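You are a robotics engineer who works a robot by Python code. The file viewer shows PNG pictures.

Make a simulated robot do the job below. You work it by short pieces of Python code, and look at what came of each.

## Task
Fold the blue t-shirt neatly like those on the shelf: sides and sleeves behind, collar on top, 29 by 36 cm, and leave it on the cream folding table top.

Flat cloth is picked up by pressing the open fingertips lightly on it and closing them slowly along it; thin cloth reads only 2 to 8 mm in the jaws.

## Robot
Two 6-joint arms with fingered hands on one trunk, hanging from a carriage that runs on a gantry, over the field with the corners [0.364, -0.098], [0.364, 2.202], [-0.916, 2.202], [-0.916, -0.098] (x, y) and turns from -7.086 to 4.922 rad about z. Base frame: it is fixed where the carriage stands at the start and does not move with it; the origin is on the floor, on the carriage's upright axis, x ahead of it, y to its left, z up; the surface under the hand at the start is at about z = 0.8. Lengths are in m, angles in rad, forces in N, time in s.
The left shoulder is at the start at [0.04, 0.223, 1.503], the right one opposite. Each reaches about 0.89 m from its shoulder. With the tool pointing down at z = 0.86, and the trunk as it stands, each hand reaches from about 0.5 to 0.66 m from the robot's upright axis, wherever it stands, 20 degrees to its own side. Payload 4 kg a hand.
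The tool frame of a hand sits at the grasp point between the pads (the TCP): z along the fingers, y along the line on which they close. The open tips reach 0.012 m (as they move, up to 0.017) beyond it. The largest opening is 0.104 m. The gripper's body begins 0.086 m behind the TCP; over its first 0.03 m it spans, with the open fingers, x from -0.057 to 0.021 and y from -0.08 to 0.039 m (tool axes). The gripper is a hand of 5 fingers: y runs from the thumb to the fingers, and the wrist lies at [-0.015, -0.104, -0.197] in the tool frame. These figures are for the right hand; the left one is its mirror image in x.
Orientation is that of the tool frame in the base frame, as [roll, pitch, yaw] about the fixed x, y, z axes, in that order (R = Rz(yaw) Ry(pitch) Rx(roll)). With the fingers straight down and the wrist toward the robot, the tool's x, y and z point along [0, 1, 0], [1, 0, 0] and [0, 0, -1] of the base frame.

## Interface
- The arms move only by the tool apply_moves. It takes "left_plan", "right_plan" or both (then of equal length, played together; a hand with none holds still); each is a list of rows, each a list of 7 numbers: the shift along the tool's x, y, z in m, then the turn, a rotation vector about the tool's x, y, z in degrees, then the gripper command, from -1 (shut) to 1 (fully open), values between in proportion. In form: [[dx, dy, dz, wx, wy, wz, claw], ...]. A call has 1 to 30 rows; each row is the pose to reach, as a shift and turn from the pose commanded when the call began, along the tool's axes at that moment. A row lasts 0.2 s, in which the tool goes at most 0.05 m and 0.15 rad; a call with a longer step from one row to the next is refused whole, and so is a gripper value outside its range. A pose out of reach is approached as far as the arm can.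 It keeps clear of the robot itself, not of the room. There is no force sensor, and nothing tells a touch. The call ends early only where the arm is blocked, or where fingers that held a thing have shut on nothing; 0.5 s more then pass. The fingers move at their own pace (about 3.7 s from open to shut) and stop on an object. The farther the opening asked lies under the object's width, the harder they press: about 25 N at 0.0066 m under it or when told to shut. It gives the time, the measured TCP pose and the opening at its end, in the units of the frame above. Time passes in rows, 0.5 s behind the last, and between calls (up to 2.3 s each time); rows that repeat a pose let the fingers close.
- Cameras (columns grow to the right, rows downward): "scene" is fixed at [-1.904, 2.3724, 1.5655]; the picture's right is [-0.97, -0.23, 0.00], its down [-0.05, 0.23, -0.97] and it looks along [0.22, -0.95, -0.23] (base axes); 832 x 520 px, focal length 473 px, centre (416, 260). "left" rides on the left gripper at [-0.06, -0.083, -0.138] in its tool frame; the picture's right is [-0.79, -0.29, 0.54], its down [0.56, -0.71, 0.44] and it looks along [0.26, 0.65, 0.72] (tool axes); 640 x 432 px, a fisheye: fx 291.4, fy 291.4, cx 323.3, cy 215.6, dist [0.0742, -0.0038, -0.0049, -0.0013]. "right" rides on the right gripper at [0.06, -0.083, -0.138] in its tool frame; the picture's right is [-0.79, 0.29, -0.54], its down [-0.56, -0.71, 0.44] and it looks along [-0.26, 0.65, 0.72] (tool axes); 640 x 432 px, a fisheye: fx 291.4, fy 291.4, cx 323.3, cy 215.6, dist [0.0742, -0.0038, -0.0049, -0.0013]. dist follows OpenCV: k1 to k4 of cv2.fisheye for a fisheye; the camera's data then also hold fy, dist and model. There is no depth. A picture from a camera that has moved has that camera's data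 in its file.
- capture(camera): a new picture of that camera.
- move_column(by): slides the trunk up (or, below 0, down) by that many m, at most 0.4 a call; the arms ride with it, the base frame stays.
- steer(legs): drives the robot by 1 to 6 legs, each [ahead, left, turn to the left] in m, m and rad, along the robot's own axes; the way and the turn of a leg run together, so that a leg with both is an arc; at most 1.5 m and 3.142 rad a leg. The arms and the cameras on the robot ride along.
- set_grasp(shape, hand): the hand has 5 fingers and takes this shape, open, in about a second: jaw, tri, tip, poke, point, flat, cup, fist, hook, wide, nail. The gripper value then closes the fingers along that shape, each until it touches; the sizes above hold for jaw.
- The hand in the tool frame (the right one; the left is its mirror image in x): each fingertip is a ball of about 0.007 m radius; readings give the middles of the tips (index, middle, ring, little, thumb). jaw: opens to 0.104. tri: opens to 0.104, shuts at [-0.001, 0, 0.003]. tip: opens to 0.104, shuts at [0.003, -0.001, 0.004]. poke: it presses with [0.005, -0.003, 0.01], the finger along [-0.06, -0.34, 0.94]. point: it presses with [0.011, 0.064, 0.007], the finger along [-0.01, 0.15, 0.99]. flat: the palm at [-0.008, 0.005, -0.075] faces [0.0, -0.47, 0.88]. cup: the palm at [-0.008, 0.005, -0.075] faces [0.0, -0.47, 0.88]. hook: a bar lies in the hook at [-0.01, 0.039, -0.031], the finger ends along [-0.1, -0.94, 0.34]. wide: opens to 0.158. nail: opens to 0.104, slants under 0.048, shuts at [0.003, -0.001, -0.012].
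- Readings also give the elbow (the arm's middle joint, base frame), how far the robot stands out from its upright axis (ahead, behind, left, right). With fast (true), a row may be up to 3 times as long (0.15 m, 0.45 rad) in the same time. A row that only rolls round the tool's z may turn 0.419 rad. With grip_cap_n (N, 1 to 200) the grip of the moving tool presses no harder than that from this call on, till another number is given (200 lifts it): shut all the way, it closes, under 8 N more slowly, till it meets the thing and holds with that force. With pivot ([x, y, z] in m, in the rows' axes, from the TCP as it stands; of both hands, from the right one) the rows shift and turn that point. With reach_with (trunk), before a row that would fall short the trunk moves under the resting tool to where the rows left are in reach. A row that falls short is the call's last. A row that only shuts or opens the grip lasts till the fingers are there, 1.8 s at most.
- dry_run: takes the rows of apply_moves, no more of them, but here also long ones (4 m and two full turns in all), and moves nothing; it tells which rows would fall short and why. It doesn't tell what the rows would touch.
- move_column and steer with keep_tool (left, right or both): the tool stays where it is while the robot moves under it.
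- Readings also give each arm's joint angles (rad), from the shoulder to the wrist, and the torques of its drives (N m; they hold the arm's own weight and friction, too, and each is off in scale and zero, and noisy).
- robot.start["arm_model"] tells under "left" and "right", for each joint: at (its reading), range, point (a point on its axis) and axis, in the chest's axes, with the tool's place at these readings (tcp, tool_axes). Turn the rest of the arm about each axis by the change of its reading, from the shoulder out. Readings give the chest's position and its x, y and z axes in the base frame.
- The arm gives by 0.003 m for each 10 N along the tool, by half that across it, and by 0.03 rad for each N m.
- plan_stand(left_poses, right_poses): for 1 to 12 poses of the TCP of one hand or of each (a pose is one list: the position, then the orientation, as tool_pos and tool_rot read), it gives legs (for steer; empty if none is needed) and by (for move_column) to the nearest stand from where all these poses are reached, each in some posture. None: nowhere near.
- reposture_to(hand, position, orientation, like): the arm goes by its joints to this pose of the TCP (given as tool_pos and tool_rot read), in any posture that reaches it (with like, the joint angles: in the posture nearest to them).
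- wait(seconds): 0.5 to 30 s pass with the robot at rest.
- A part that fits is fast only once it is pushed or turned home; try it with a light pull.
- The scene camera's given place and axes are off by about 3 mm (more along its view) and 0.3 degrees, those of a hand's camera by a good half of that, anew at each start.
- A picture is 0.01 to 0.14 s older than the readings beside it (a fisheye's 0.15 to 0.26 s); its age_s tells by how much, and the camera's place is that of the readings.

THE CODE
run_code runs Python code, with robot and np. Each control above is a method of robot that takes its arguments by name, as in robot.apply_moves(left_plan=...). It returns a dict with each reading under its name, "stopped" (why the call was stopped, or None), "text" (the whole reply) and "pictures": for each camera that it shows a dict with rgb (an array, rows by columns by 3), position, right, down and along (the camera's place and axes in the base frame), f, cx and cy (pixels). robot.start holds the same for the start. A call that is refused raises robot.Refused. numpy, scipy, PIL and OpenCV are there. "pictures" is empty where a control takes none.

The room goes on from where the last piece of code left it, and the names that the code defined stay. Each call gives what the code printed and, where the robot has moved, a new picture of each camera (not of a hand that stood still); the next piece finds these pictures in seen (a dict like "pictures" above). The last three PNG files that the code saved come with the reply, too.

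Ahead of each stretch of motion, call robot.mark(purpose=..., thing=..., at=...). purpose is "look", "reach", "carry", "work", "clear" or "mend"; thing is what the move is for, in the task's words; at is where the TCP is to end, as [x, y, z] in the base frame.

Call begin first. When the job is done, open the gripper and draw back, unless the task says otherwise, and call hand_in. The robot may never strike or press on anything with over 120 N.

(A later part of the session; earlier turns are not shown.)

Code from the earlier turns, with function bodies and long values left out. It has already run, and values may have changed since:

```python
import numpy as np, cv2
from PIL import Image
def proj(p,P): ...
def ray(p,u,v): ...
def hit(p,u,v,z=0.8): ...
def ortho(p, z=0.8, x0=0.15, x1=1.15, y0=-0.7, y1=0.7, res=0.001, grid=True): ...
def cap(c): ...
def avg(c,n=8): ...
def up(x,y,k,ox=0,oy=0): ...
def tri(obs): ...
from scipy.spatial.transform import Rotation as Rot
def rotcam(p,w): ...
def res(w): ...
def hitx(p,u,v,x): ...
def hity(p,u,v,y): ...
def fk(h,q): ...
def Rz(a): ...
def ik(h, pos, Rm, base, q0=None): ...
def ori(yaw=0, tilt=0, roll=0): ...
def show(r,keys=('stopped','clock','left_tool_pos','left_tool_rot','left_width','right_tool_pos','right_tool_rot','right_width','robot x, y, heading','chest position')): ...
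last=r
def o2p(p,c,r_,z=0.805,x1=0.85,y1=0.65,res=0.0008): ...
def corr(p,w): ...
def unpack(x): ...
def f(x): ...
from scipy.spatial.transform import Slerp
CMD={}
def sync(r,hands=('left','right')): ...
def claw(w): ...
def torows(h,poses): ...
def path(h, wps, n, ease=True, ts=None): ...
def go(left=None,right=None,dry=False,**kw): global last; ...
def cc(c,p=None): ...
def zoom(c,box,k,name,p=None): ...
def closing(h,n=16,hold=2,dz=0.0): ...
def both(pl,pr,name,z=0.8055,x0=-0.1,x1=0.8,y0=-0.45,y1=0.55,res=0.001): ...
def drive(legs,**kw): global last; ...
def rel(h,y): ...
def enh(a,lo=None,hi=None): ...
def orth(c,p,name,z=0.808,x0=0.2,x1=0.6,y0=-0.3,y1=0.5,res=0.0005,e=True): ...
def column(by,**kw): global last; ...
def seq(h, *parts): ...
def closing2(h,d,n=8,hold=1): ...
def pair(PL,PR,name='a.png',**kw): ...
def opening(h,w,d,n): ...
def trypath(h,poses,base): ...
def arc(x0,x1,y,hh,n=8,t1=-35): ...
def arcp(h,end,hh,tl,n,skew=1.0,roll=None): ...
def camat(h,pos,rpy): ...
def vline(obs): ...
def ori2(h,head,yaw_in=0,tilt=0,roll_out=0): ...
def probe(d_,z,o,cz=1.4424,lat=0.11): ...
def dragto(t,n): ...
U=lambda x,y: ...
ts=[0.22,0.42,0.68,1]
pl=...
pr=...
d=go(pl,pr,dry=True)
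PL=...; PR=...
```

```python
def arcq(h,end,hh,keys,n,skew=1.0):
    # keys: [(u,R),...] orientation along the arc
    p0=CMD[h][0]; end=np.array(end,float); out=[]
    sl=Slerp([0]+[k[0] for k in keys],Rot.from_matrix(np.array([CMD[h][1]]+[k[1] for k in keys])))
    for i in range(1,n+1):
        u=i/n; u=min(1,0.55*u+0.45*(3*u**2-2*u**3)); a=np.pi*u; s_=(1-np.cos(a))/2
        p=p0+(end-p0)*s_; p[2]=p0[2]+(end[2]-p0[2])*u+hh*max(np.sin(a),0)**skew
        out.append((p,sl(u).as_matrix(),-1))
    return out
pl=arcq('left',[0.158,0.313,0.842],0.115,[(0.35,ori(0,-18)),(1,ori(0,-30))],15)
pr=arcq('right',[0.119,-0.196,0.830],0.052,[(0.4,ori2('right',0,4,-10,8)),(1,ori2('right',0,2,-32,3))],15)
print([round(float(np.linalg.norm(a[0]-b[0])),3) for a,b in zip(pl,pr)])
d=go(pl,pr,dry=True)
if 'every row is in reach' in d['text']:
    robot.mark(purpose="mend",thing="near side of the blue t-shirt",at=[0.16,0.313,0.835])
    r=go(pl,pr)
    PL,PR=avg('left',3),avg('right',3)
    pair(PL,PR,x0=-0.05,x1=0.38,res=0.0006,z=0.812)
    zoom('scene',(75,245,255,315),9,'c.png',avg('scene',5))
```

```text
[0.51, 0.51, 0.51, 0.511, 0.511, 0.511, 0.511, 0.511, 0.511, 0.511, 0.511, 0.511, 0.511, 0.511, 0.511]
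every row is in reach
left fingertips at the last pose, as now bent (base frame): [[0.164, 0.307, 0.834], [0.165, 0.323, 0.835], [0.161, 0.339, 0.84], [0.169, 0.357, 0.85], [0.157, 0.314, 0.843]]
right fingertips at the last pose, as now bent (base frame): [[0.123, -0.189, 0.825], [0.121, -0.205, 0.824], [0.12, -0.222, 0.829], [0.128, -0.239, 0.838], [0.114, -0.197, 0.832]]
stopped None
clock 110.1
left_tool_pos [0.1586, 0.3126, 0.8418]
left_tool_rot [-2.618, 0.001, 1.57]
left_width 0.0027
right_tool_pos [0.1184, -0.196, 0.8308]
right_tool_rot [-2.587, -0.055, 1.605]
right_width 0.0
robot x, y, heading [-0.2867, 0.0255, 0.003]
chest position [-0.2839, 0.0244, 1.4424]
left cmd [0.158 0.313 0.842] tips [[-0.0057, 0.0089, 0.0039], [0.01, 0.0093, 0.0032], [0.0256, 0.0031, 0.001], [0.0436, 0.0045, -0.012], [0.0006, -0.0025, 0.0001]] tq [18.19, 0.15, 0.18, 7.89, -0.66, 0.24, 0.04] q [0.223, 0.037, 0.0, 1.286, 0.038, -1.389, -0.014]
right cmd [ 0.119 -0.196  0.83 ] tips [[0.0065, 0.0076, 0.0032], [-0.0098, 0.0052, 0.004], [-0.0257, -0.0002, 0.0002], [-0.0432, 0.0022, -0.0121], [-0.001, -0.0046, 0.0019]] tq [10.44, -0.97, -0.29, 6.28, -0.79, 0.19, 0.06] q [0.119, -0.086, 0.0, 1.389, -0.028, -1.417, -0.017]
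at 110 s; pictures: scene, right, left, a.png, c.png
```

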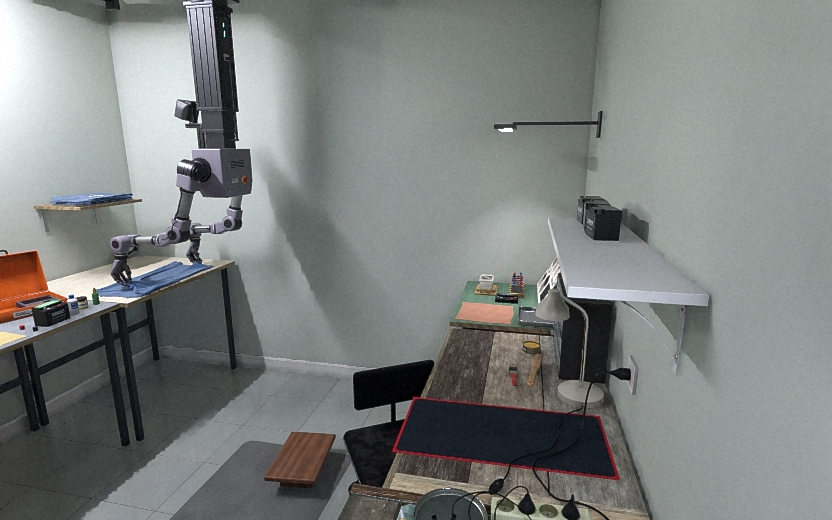

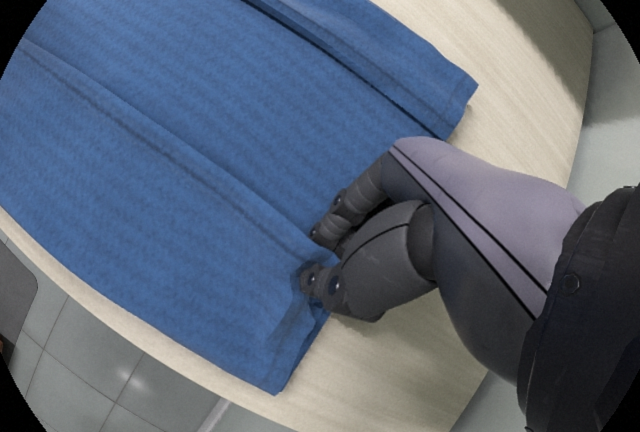

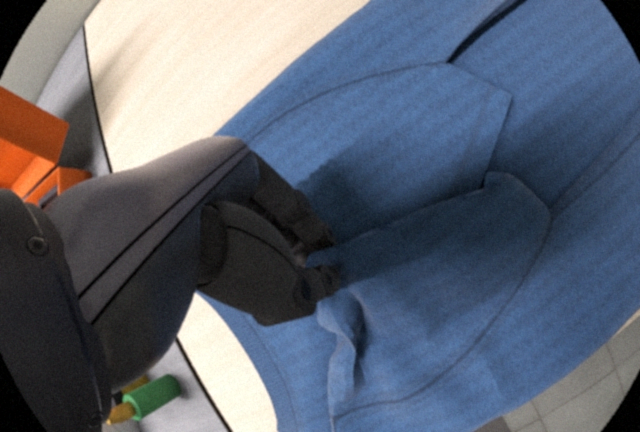

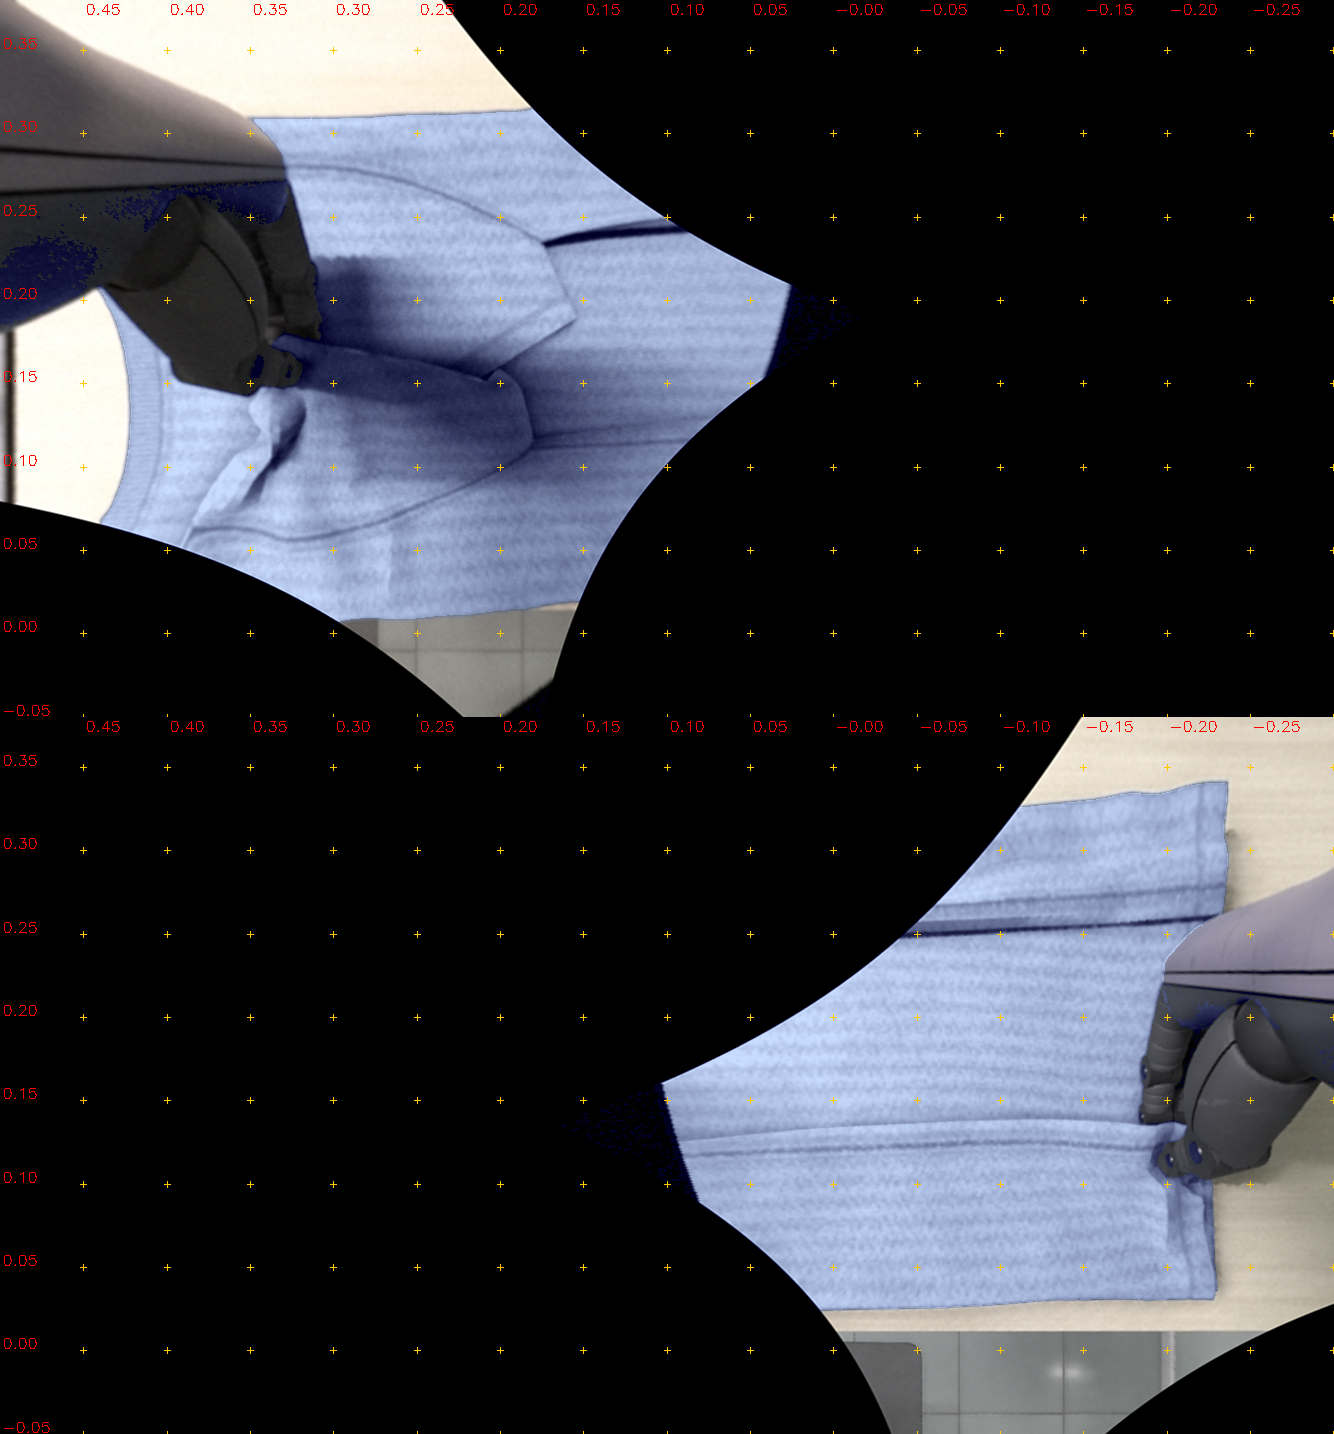

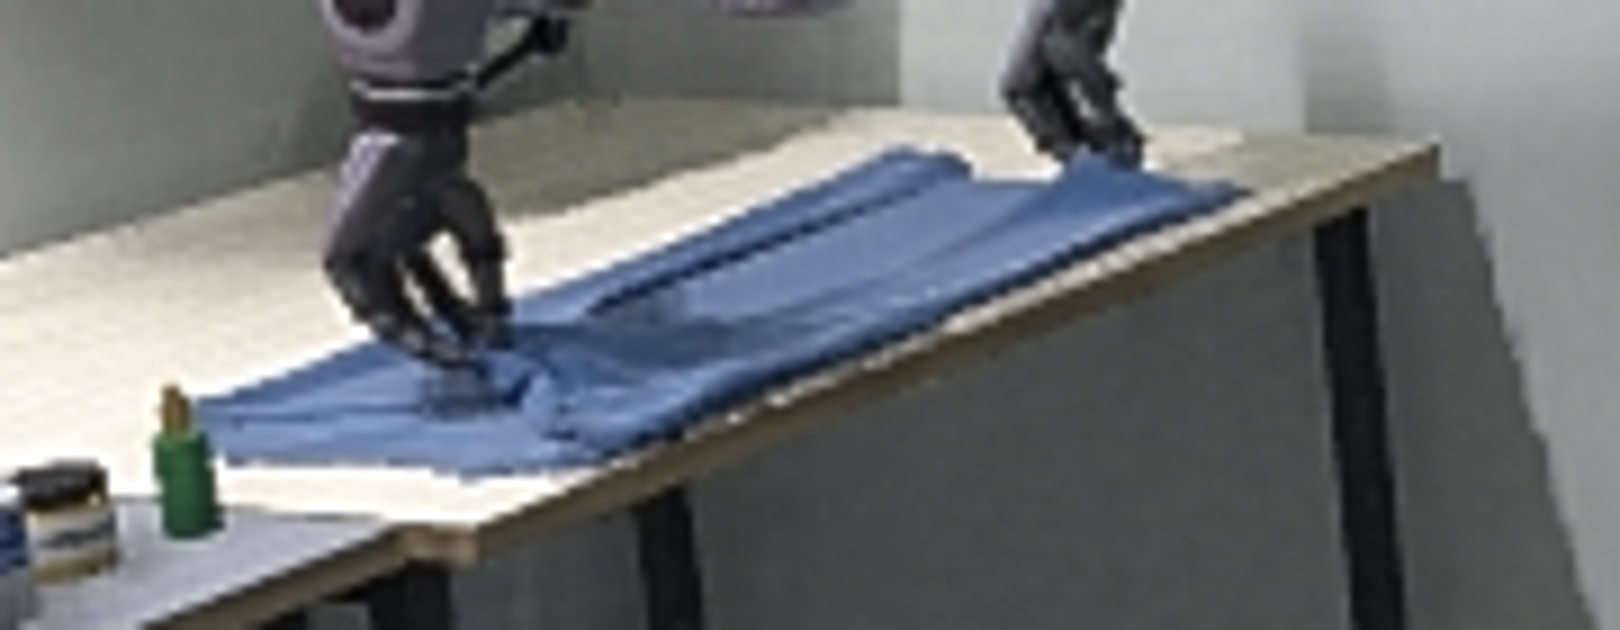

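```python
pl=seq('left',lambda h:path(h,[([0.171,0.300,0.831],ori(0,-30),-1)],4), lambda h:opening(h,0.036,[0.008,-0.002,0.003],6),
       lambda h:path(h,[([0.197,0.294,0.838],ori(0,-14),claw(0.04)),([0.222,0.288,0.842],ori(-3,-4),claw(0.04)),([0.228,0.288,0.875],ori(-5,-4),claw(0.04)),([0.16,0.30,0.97],ori(-15,-8),claw(0.04))],12,ts=[0.25,0.45,0.62,1]))
pr=seq('right',lambda h:path(h,[([0.122,-0.196,0.826],ori2('right',0,2,-32,2),-1)],4), lambda h:opening(h,0.036,[0.006,0,0.004],6),
       lambda h:path(h,[([0.138,-0.196,0.828],ori2('right',0,2,-12,2),claw(0.04)),([0.172,-0.196,0.828],ori2('right',0,3,0,2),claw(0.04)),([0.18,-0.197,0.862],ori2('right',0,6,0,3),claw(0.04)),([0.14,-0.19,0.97],ori2('right',0,20,-8,4),claw(0.04))],12,ts=[0.25,0.45,0.62,1]))
d=go(pl,pr,dry=True)
if 'every row is in reach' in d['text']:
    robot.mark(purpose="clear",thing="blue t-shirt",at=[0.16,0.30,0.97])
    r=go(pl,pr)
    PL,PR=avg('left',4),avg('right',4)
    G0={'left':PL,'right':PR,'scene':avg('scene',6)}
    pair(PL,PR,x0=-0.05,x1=0.38,res=0.0006,z=0.812)
    zoom('scene',(75,245,255,315),9,'c.png',G0['scene'])
```

```text
every row is in reach
left fingertips at the last pose, as now bent (base frame): [[0.167, 0.292, 0.965], [0.171, 0.307, 0.966], [0.17, 0.324, 0.969], [0.178, 0.34, 0.982], [0.159, 0.301, 0.971]]
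right fingertips at the last pose, as now bent (base frame): [[0.144, -0.181, 0.967], [0.147, -0.197, 0.966], [0.148, -0.214, 0.969], [0.158, -0.23, 0.98], [0.135, -0.193, 0.97]]
stopped None
clock 115.2
left_tool_pos [0.1607, 0.2999, 0.9711]
left_tool_rot [-3.004, 0.003, 1.311]
left_width 0.0405
right_tool_pos [0.1395, -0.1901, 0.9707]
right_tool_rot [-3.005, -0.067, 1.925]
right_width 0.0388
robot x, y, heading [-0.2866, 0.0255, 0.003]
chest position [-0.2838, 0.0244, 1.4423]
left cmd [0.16 0.3  0.97] tips [[-0.0075, 0.027, 0.0037], [0.0108, 0.0266, 0.0038], [0.0284, 0.027, 0.0009], [0.0494, 0.0281, -0.0125], [-0.0002, -0.0283, 0.0021]] tq [12.98, 0.07, 0.12, 7.41, -0.4, 0.38, 0.12] q [0.009, 0.093, 0.0, 1.946, 0.215, -1.457, -0.209]
right cmd [ 0.14 -0.19  0.97] tips [[0.0085, 0.0275, 0.0043], [-0.0093, 0.0266, 0.004], [-0.0277, 0.0279, -0.0003], [-0.0486, 0.0278, -0.0123], [0.0003, -0.0282, 0.0026]] tq [8.37, 0.15, -0.47, 6.92, -0.36, 0.48, 0.12] q [-0.028, -0.059, 0.0, 2.005, 0.173, -1.517, -0.316]
at 115 s; pictures: scene, right, left, a.png, c.png
```

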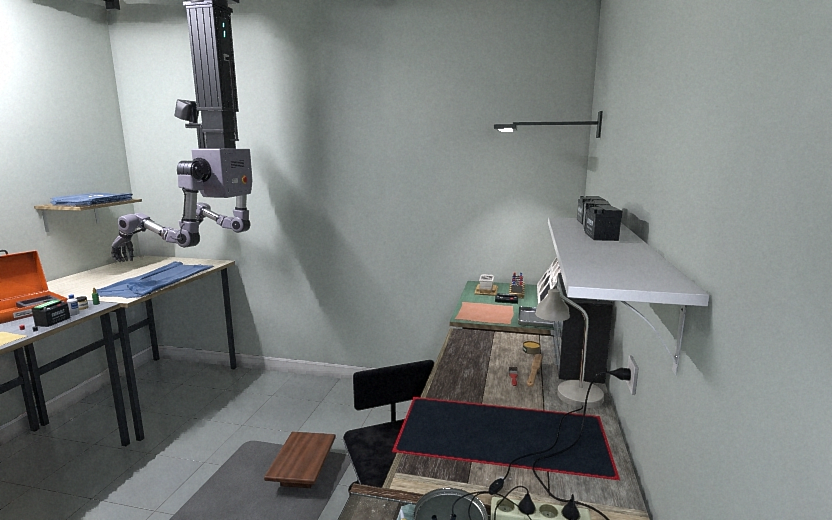

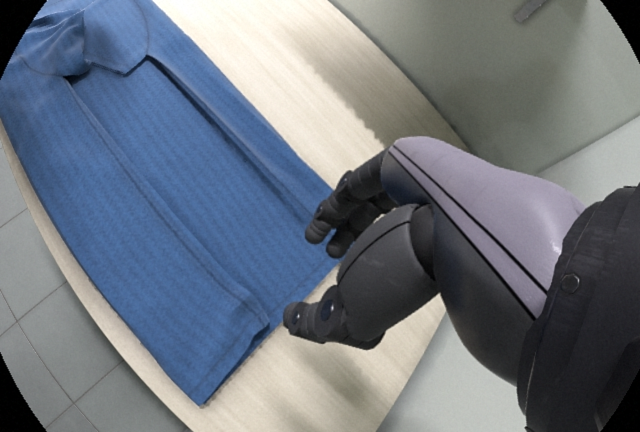

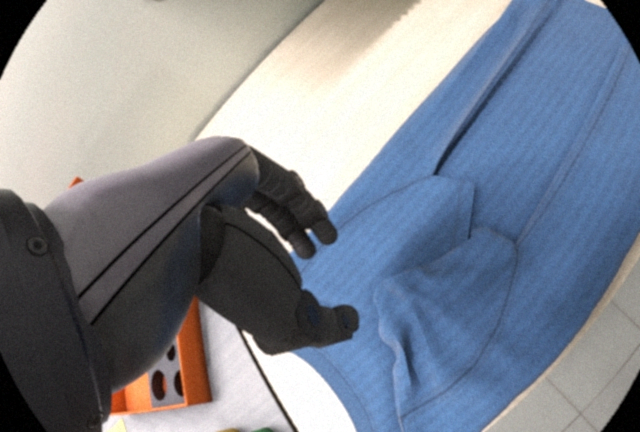

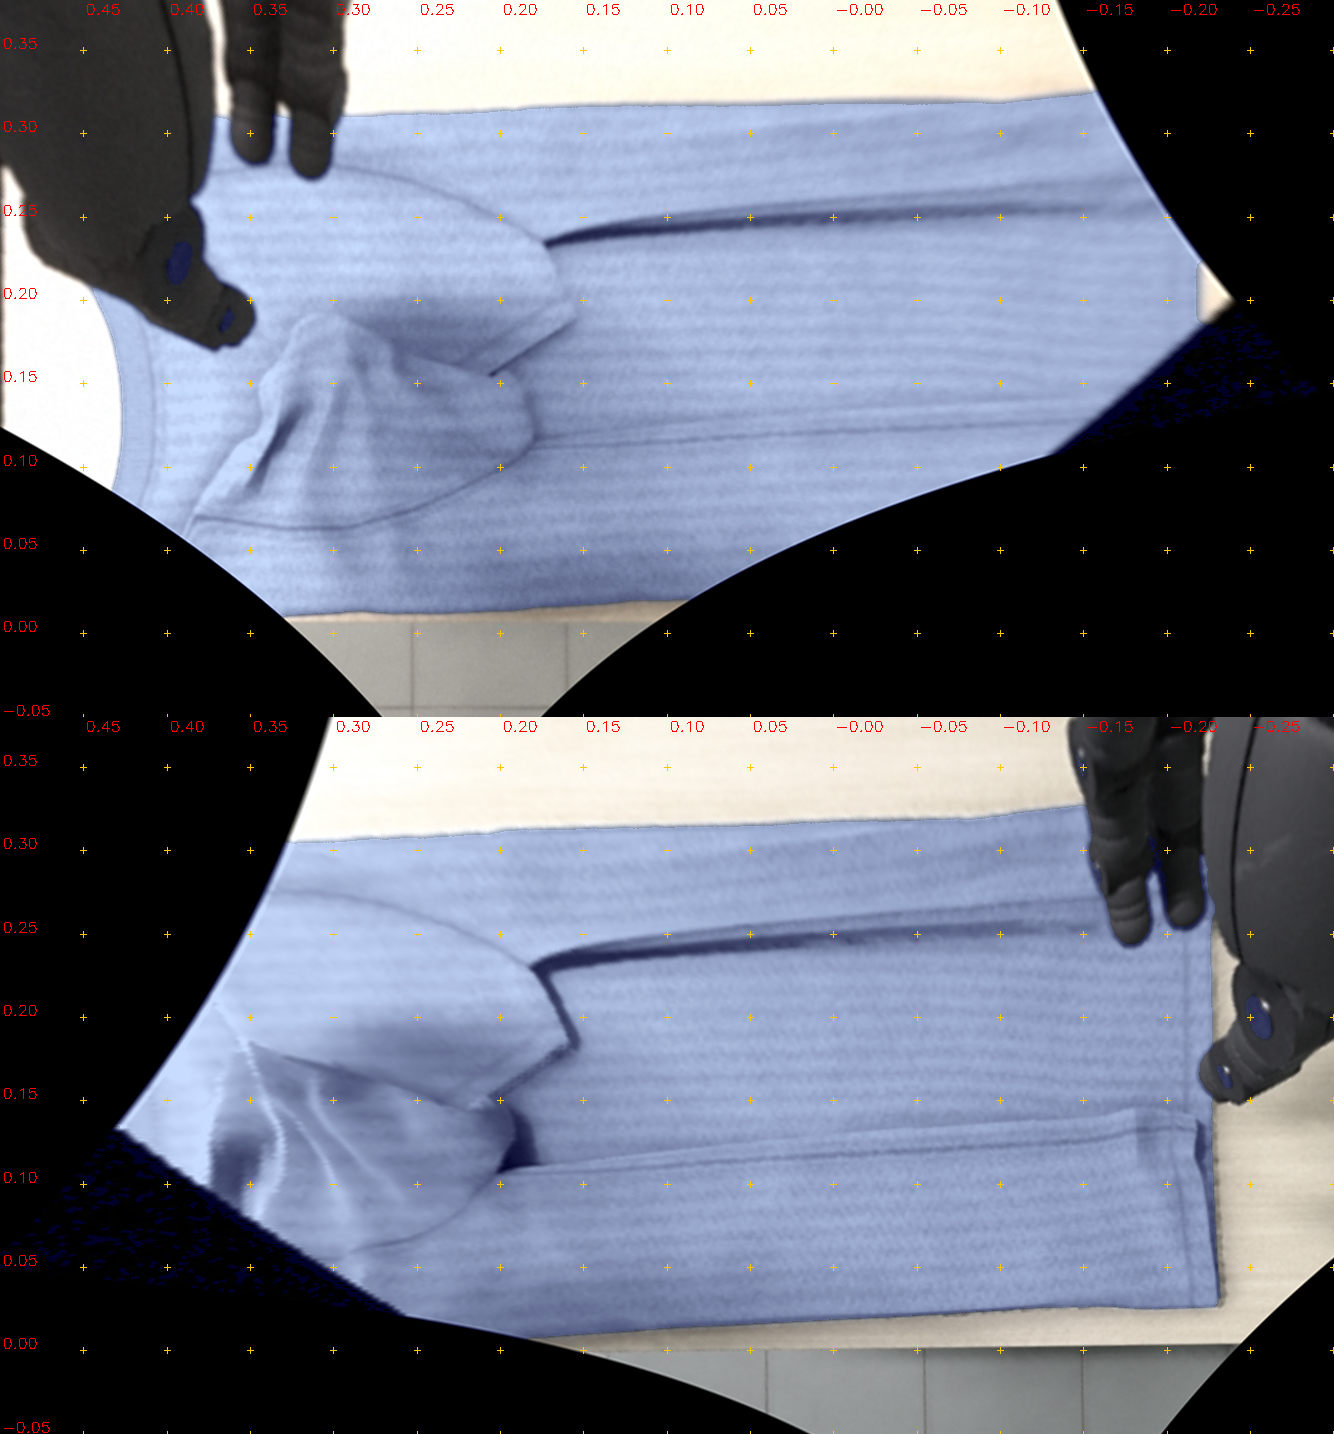

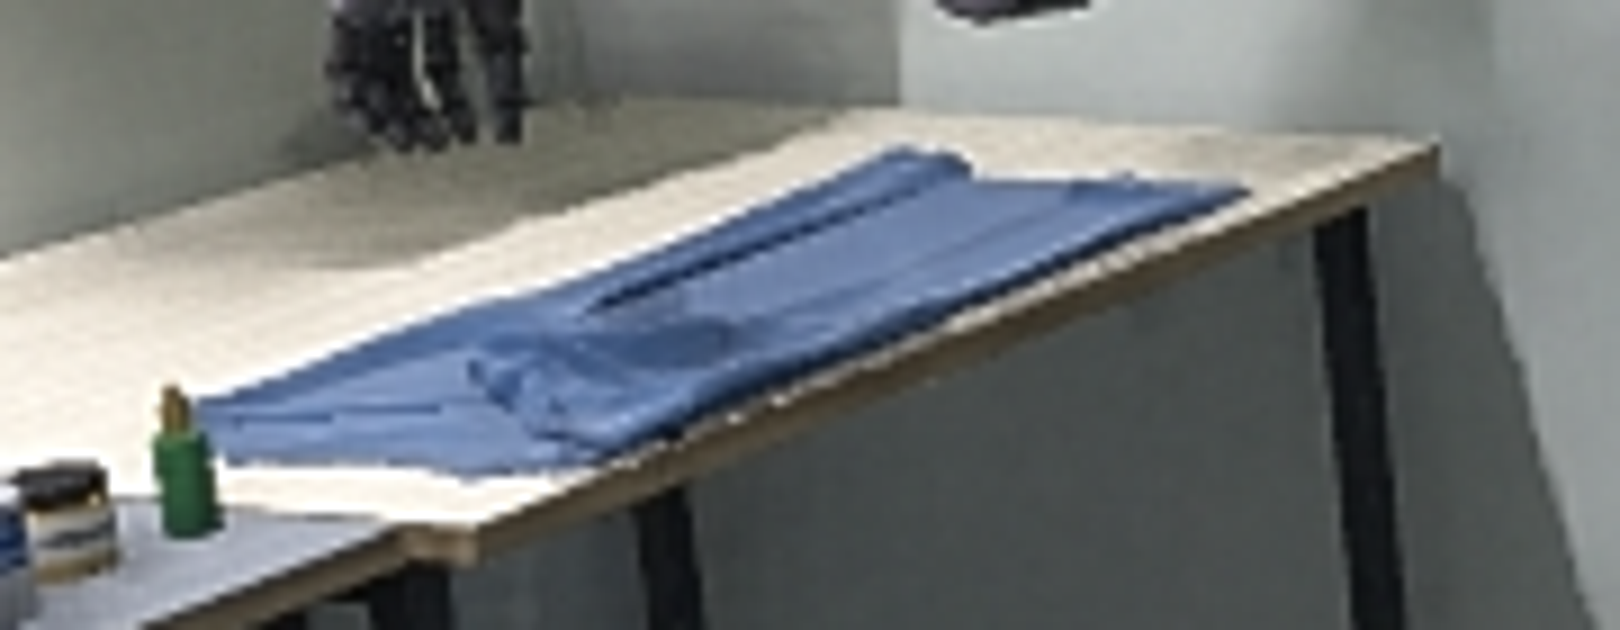

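```python
for name,d_,lat,z,o in (('travel',0.30,0.15,0.95,(25,-5,14)),('start',0.25,0.118,0.817,(24,3,14)),('start',0.25,0.118,0.817,(28,3,13)),('rise',0.27,0.118,0.93,(28,10,22)),('apex',0.36,0.118,1.045,(25,25,22)),('apex',0.38,0.118,1.045,(20,20,25)),
                        ('mid',0.47,0.118,0.955,(0,0,24)),('end',0.57,0.118,0.845,(-15,-28,17)),('end',0.55,0.118,0.84,(-15,-28,17)),('wipe',0.62,0.125,0.84,(-10,0,18))):
    q,e,P=ik('left',[d_,lat,z],ori2('left',0,*o),[0,0,0,1.4424]); print(name,d_,o,round(e,3),q.round(2),'wrist',P[5].round(3),'elbow',P[3].round(2))
```

```text
travel 0.3 (25, -5, 14) 0.0 [-0.38 -0.19  0.    2.24  0.29 -1.47 -0.45] wrist [0.248 0.245 1.146] elbow [-0.06  0.16  1.12]
start 0.25 (24, 3, 14) 0.0 [-0.55 -0.19  0.    1.89  0.48 -0.87 -0.7 ] wrist [0.17  0.22  0.999] elbow [-0.11  0.16  1.14]
start 0.25 (28, 3, 13) 0.0 [-0.54 -0.18  0.    1.89  0.5  -0.91 -0.76] wrist [0.176 0.223 1.   ] elbow [-0.11  0.16  1.14]
rise 0.27 (28, 10, 22) 0.0 [-0.58 -0.09  0.    2.22  0.66 -1.1  -0.54] wrist [0.186 0.253 1.088] elbow [-0.12  0.19  1.14]
apex 0.36 (25, 25, 22) 0.0 [-0.46 -0.13  0.    2.4   0.63 -1.08 -0.36] wrist [0.226 0.252 1.164] elbow [-0.08  0.18  1.12]
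apex 0.38 (20, 20, 25) 0.0 [-0.36 -0.18  0.    2.36  0.52 -1.18 -0.24] wrist [0.251 0.247 1.174] elbow [-0.05  0.16  1.11]
mid 0.47 (0, 0, 24) 0.0 [-0.04 -0.24  0.    1.86  0.16 -1.18  0.04] wrist [0.366 0.212 1.129] elbow [0.06 0.14 1.11]
end 0.57 (-15, -28, 17) 0.0 [ 0.61 -0.15  0.    0.68  0.12 -1.05  0.31] wrist [0.55  0.195 1.054] elbow [0.26 0.17 1.18]
end 0.55 (-15, -28, 17) 0.0 [ 0.52 -0.15  0.    0.82  0.1  -1.1   0.31] wrist [0.53  0.195 1.049] elbow [0.23 0.17 1.16]
wipe 0.62 (-10, 0, 18) 0.0 [ 0.45 -0.18  0.    0.8  -0.07 -0.56  0.35] wrist [0.504 0.181 1.023] elbow [0.22 0.16 1.15]
at 115 s; pictures: none, as the robot has not moved
```

```python
sync(last)
def body(r):
    c=np.array(r['chest position']); a=np.array(r['chest axes'])[0]; return np.array([c[0],c[1],np.arctan2(a[1],a[0])])
b=body(last); print(b)
def bw(b,f,l,z): return np.array([b[0]+f*np.cos(b[2])-l*np.sin(b[2]),b[1]+f*np.sin(b[2])+l*np.cos(b[2]),z])
hd=np.degrees(b[2])
pl=path('left',[(bw(b,0.30,0.155,0.95),ori2('left',hd,25,-5,14),claw(0.04))],7)
pr=path('right',[(bw(b,0.30,-0.155,0.95),ori2('right',hd,25,-5,14),claw(0.04))],7)
d=go(pl,pr,dry=True)
def leg_to(b,t):
    th=t[2]-b[2]; D=Rz(-b[2])[:2,:2]@(np.array(t[:2])-b[:2])
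    if abs(th)<1e-4: return [*D,th]
    V=np.array([[np.sin(th),-(1-np.cos(th))],[1-np.cos(th),np.sin(th)]])/th
    return [*np.linalg.solve(V,D).tolist(),float(th)]
T3=[0.145,0.655,np.radians(-88)]
print(leg_to(b,T3))
if 'every row is in reach' in d['text']:
    robot.mark(purpose="reach",thing="shoulders of the blue t-shirt",at=[0.272,0.41,0.817])
    r=go(pl,pr)
    r=drive([leg_to(body(last),T3)]); print(body(last))
    PL,PR=avg('left',4),avg('right',4)
    G1={'left':PL,'right':PR}
    a=orth('left',PL,None,x0=-0.05,x1=0.38,y0=-0.3,y1=0.52,res=0.0006,z=0.81); b_=orth('right',PR,None,x0=-0.05,x1=0.38,y0=-0.3,y1=0.52,res=0.0006,z=0.81)
    Image.fromarray(np.vstack([a,b_])).save('a.png')
```

```text
[-0.2838      0.0244      0.00329999]
every row is in reach
left fingertips at the last pose, as now bent (base frame): [[0.035, 0.161, 0.945], [0.043, 0.177, 0.94], [0.051, 0.193, 0.939], [0.063, 0.214, 0.947], [-0.01, 0.192, 0.949]]
right fingertips at the last pose, as now bent (base frame): [[0.037, -0.109, 0.946], [0.044, -0.125, 0.942], [0.053, -0.141, 0.941], [0.064, -0.162, 0.948], [-0.009, -0.141, 0.95]]
[-0.14196289167193415, 0.8313683050166419, -1.5391897297760881]
stopped None
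clock 117.0
left_tool_pos [0.0151, 0.1805, 0.949]
left_tool_rot [-3.057, 0.242, 1.137]
left_width 0.0405
right_tool_pos [0.0169, -0.1287, 0.9504]
right_tool_rot [-3.057, -0.245, 2.006]
right_width 0.0388
robot x, y, heading [-0.2866, 0.0255, 0.003]
chest position [-0.2838, 0.0246, 1.4424]
left cmd [0.0157 0.1804 0.95  ] tips [[-0.0075, 0.027, 0.0037], [0.0108, 0.0266, 0.0038], [0.0284, 0.027, 0.0009], [0.0494, 0.0281, -0.0125], [-0.0002, -0.0283, 0.0021]] tq [3.78, -3.05, 0.05, 8.01, 0.03, 0.23, 0.13] q [-0.382, -0.171, 0.0, 2.238, 0.305, -1.459, -0.436]
right cmd [ 0.0167 -0.1296  0.95  ] tips [[0.0085, 0.0275, 0.0043], [-0.0093, 0.0266, 0.004], [-0.0277, 0.0279, -0.0003], [-0.0486, 0.0278, -0.0123], [0.0003, -0.0282, 0.0026]] tq [2.93, -1.93, -0.42, 6.47, -0.15, 0.5, 0.1] q [-0.38, -0.169, 0.0, 2.241, 0.305, -1.463, -0.428]
stopped None
clock 121.5
left_tool_pos [0.3139, 0.3678, 0.949]
left_tool_rot [-3.055, 0.242, -0.386]
left_width 0.0405
right_tool_pos [0.0051, 0.3513, 0.9502]
right_tool_rot [-3.055, -0.247, 0.48]
right_width 0.0388
robot x, y, heading [0.1476, 0.658, -1.52]
chest position [0.1442, 0.6593, 1.4424]
cmd [0.3168 0.3635 0.95  ] [0.0072 0.3476 0.95  ]
[ 0.1442      0.6593     -1.52047337]
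at 122 s; pictures: scene, right, left, a.png
```

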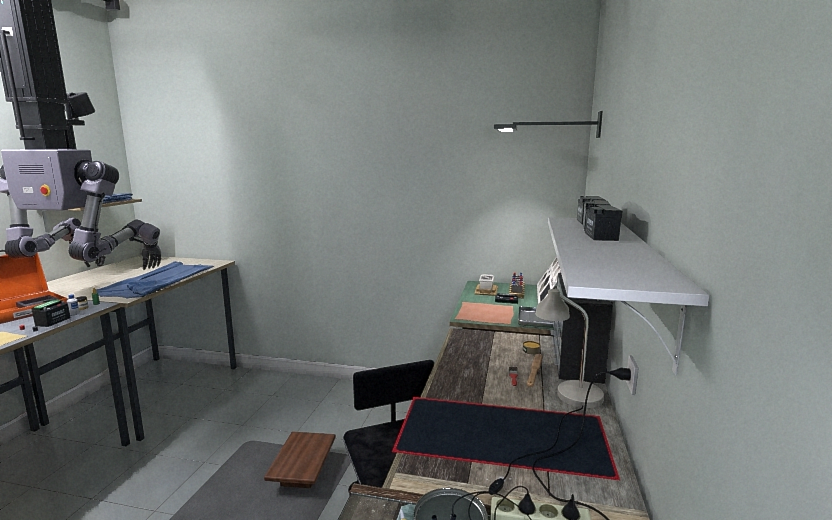

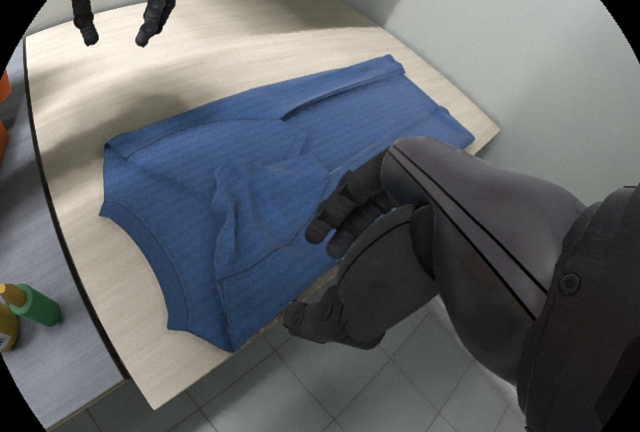

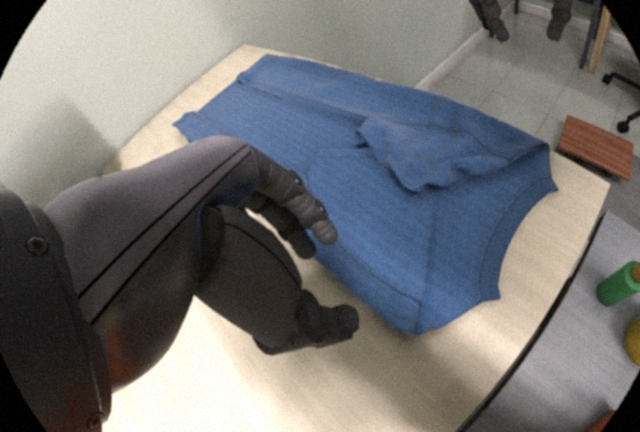

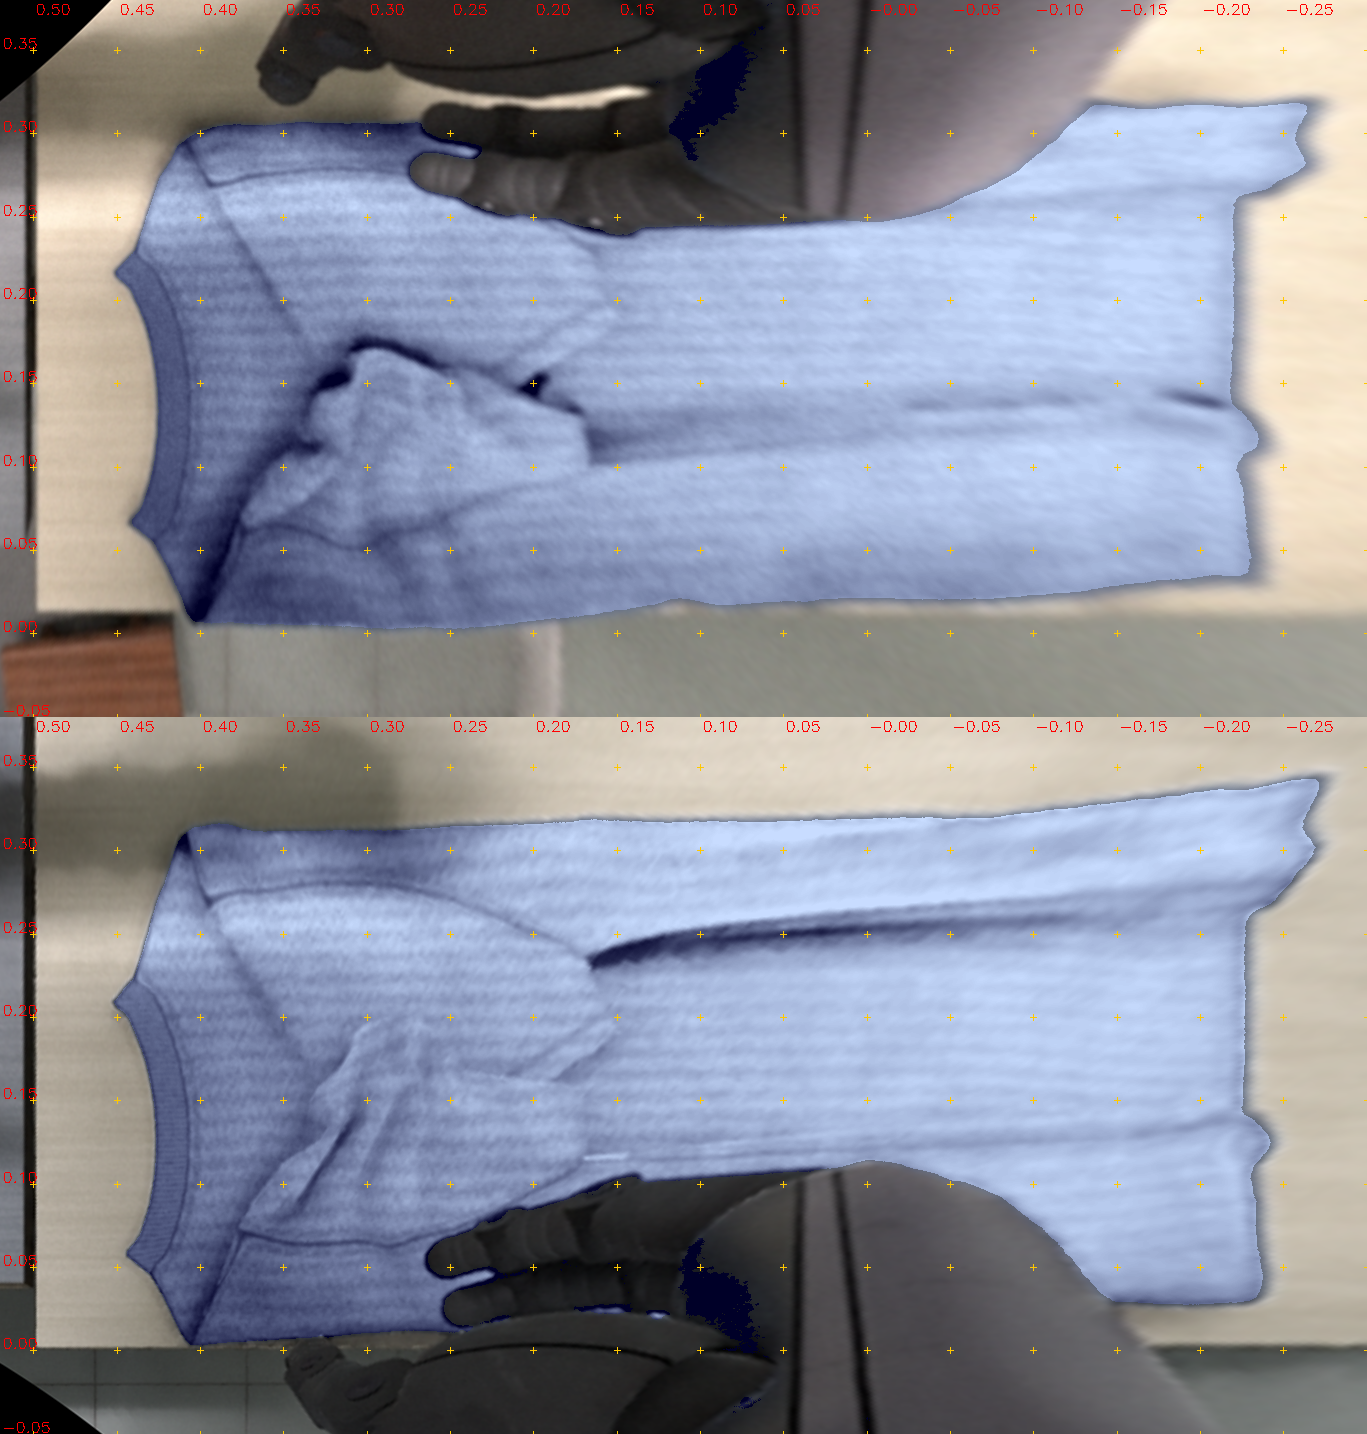

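```python
sync(last); b=body(last); hd=np.degrees(b[2])
OL=ori2('left',hd,27,6,14); OR_=ori2('right',hd,26,6,14)
pl=path('left',[([0.279,0.386,0.86],ori2('left',hd,28,4,17),claw(0.04)),([0.2735,0.386,0.8137],OL,claw(0.04))],8)
pr=path('right',[([0.034,0.384,0.86],ori2('right',hd,27,4,16),claw(0.04)),([0.039,0.384,0.8133],OR_,claw(0.04))],8)
d=go(pl,pr,dry=True)
if 'every row is in reach' in d['text']:
    r=go(pl,pr)
    PL,PR=avg('left',2),avg('right',2)
    zoom('left',(230,150,560,400),4,'a.png',PL); zoom('right',(90,150,420,400),4,'b.png',PR)
```

```text
right hand would fall short: row 3 (row 3: the arm would meet the robot's body; short by 0.016 m and 0.017 rad; another posture of the arm reaches the last pose; with reach_with the robot looks for a place from which the rows are in reach)
left fingertips at the last pose, as now bent (base frame): [[0.255, 0.365, 0.815], [0.271, 0.358, 0.81], [0.288, 0.351, 0.809], [0.31, 0.342, 0.816], [0.284, 0.412, 0.808]]
right fingertips at the last pose, as now bent (base frame): [[0.06, 0.365, 0.815], [0.044, 0.356, 0.81], [0.028, 0.347, 0.81], [0.007, 0.337, 0.816], [0.027, 0.409, 0.808]]
at 122 s; pictures: scene
```

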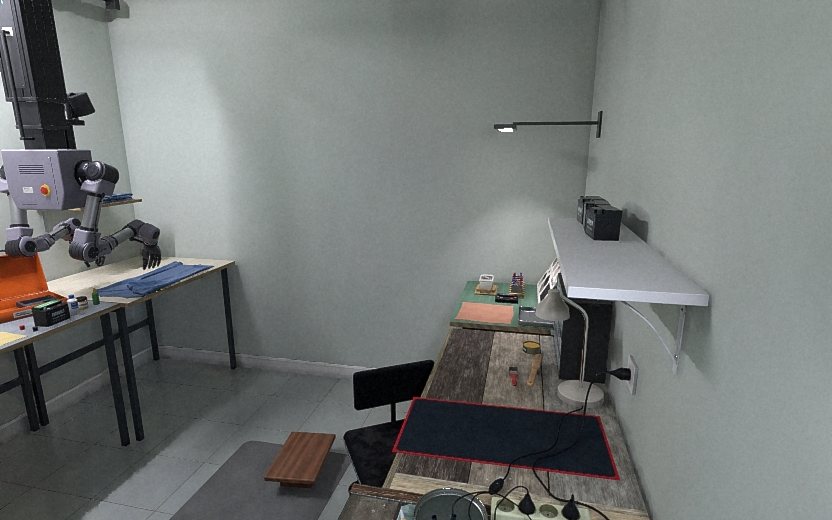

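```python
pl=path('left',[([0.300,0.381,0.895],ori2('left',hd,28,2,17),claw(0.04)),([0.280,0.386,0.85],ori2('left',hd,28,5,17),claw(0.04)),([0.2735,0.386,0.8137],OL,claw(0.04))],8)
pr=path('right',[([0.014,0.374,0.895],ori2('right',hd,28,2,17),claw(0.04)),([0.033,0.384,0.85],ori2('right',hd,27,5,17),claw(0.04)),([0.039,0.384,0.8133],OR_,claw(0.04))],8)
d=go(pl,pr,dry=True)
if 'every row is in reach' in d['text']:
    r=go(pl,pr)
    PL,PR=avg('left',2),avg('right',2)
    zoom('left',(230,150,560,400),4,'a.png',PL); zoom('right',(90,150,420,400),4,'b.png',PR)
```

```text
every row is in reach
left fingertips at the last pose, as now bent (base frame): [[0.255, 0.365, 0.815], [0.271, 0.358, 0.81], [0.288, 0.351, 0.809], [0.31, 0.342, 0.816], [0.284, 0.412, 0.808]]
right fingertips at the last pose, as now bent (base frame): [[0.06, 0.365, 0.815], [0.044, 0.356, 0.81], [0.028, 0.347, 0.81], [0.007, 0.337, 0.816], [0.027, 0.409, 0.808]]
stopped None
clock 123.7
left_tool_pos [0.275, 0.3858, 0.8162]
left_tool_rot [3.039, 0.241, -0.422]
left_width 0.0412
right_tool_pos [0.0398, 0.3839, 0.8157]
right_tool_rot [3.039, -0.247, 0.503]
right_width 0.0393
robot x, y, heading [0.1479, 0.6582, -1.52]
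chest position [0.1448, 0.6595, 1.4426]
left cmd [0.2735 0.386  0.8137] tips [[-0.0075, 0.027, 0.0037], [0.0097, 0.0266, 0.0033], [0.0283, 0.0271, -0.0001], [0.0494, 0.0281, -0.0125], [-0.0003, -0.0288, 0.0031]] tq [-0.49, -2.97, -0.59, 5.19, -0.18, 0.09, 0.02] q [-0.475, -0.157, 0.0, 1.836, 0.55, -0.869, -0.745]
right cmd [0.039  0.384  0.8133] tips [[0.0085, 0.0275, 0.0043], [-0.0093, 0.0266, 0.004], [-0.0279, 0.0271, -0.0001], [-0.0486, 0.0278, -0.0123], [0.0013, -0.0274, 0.0031]] tq [-1.03, -1.75, -0.19, 3.55, -0.47, 0.48, -0.07] q [-0.506, -0.152, 0.0, 1.85, 0.56, -0.848, -0.74]
at 124 s; pictures: scene, right, left, a.png, b.png
```

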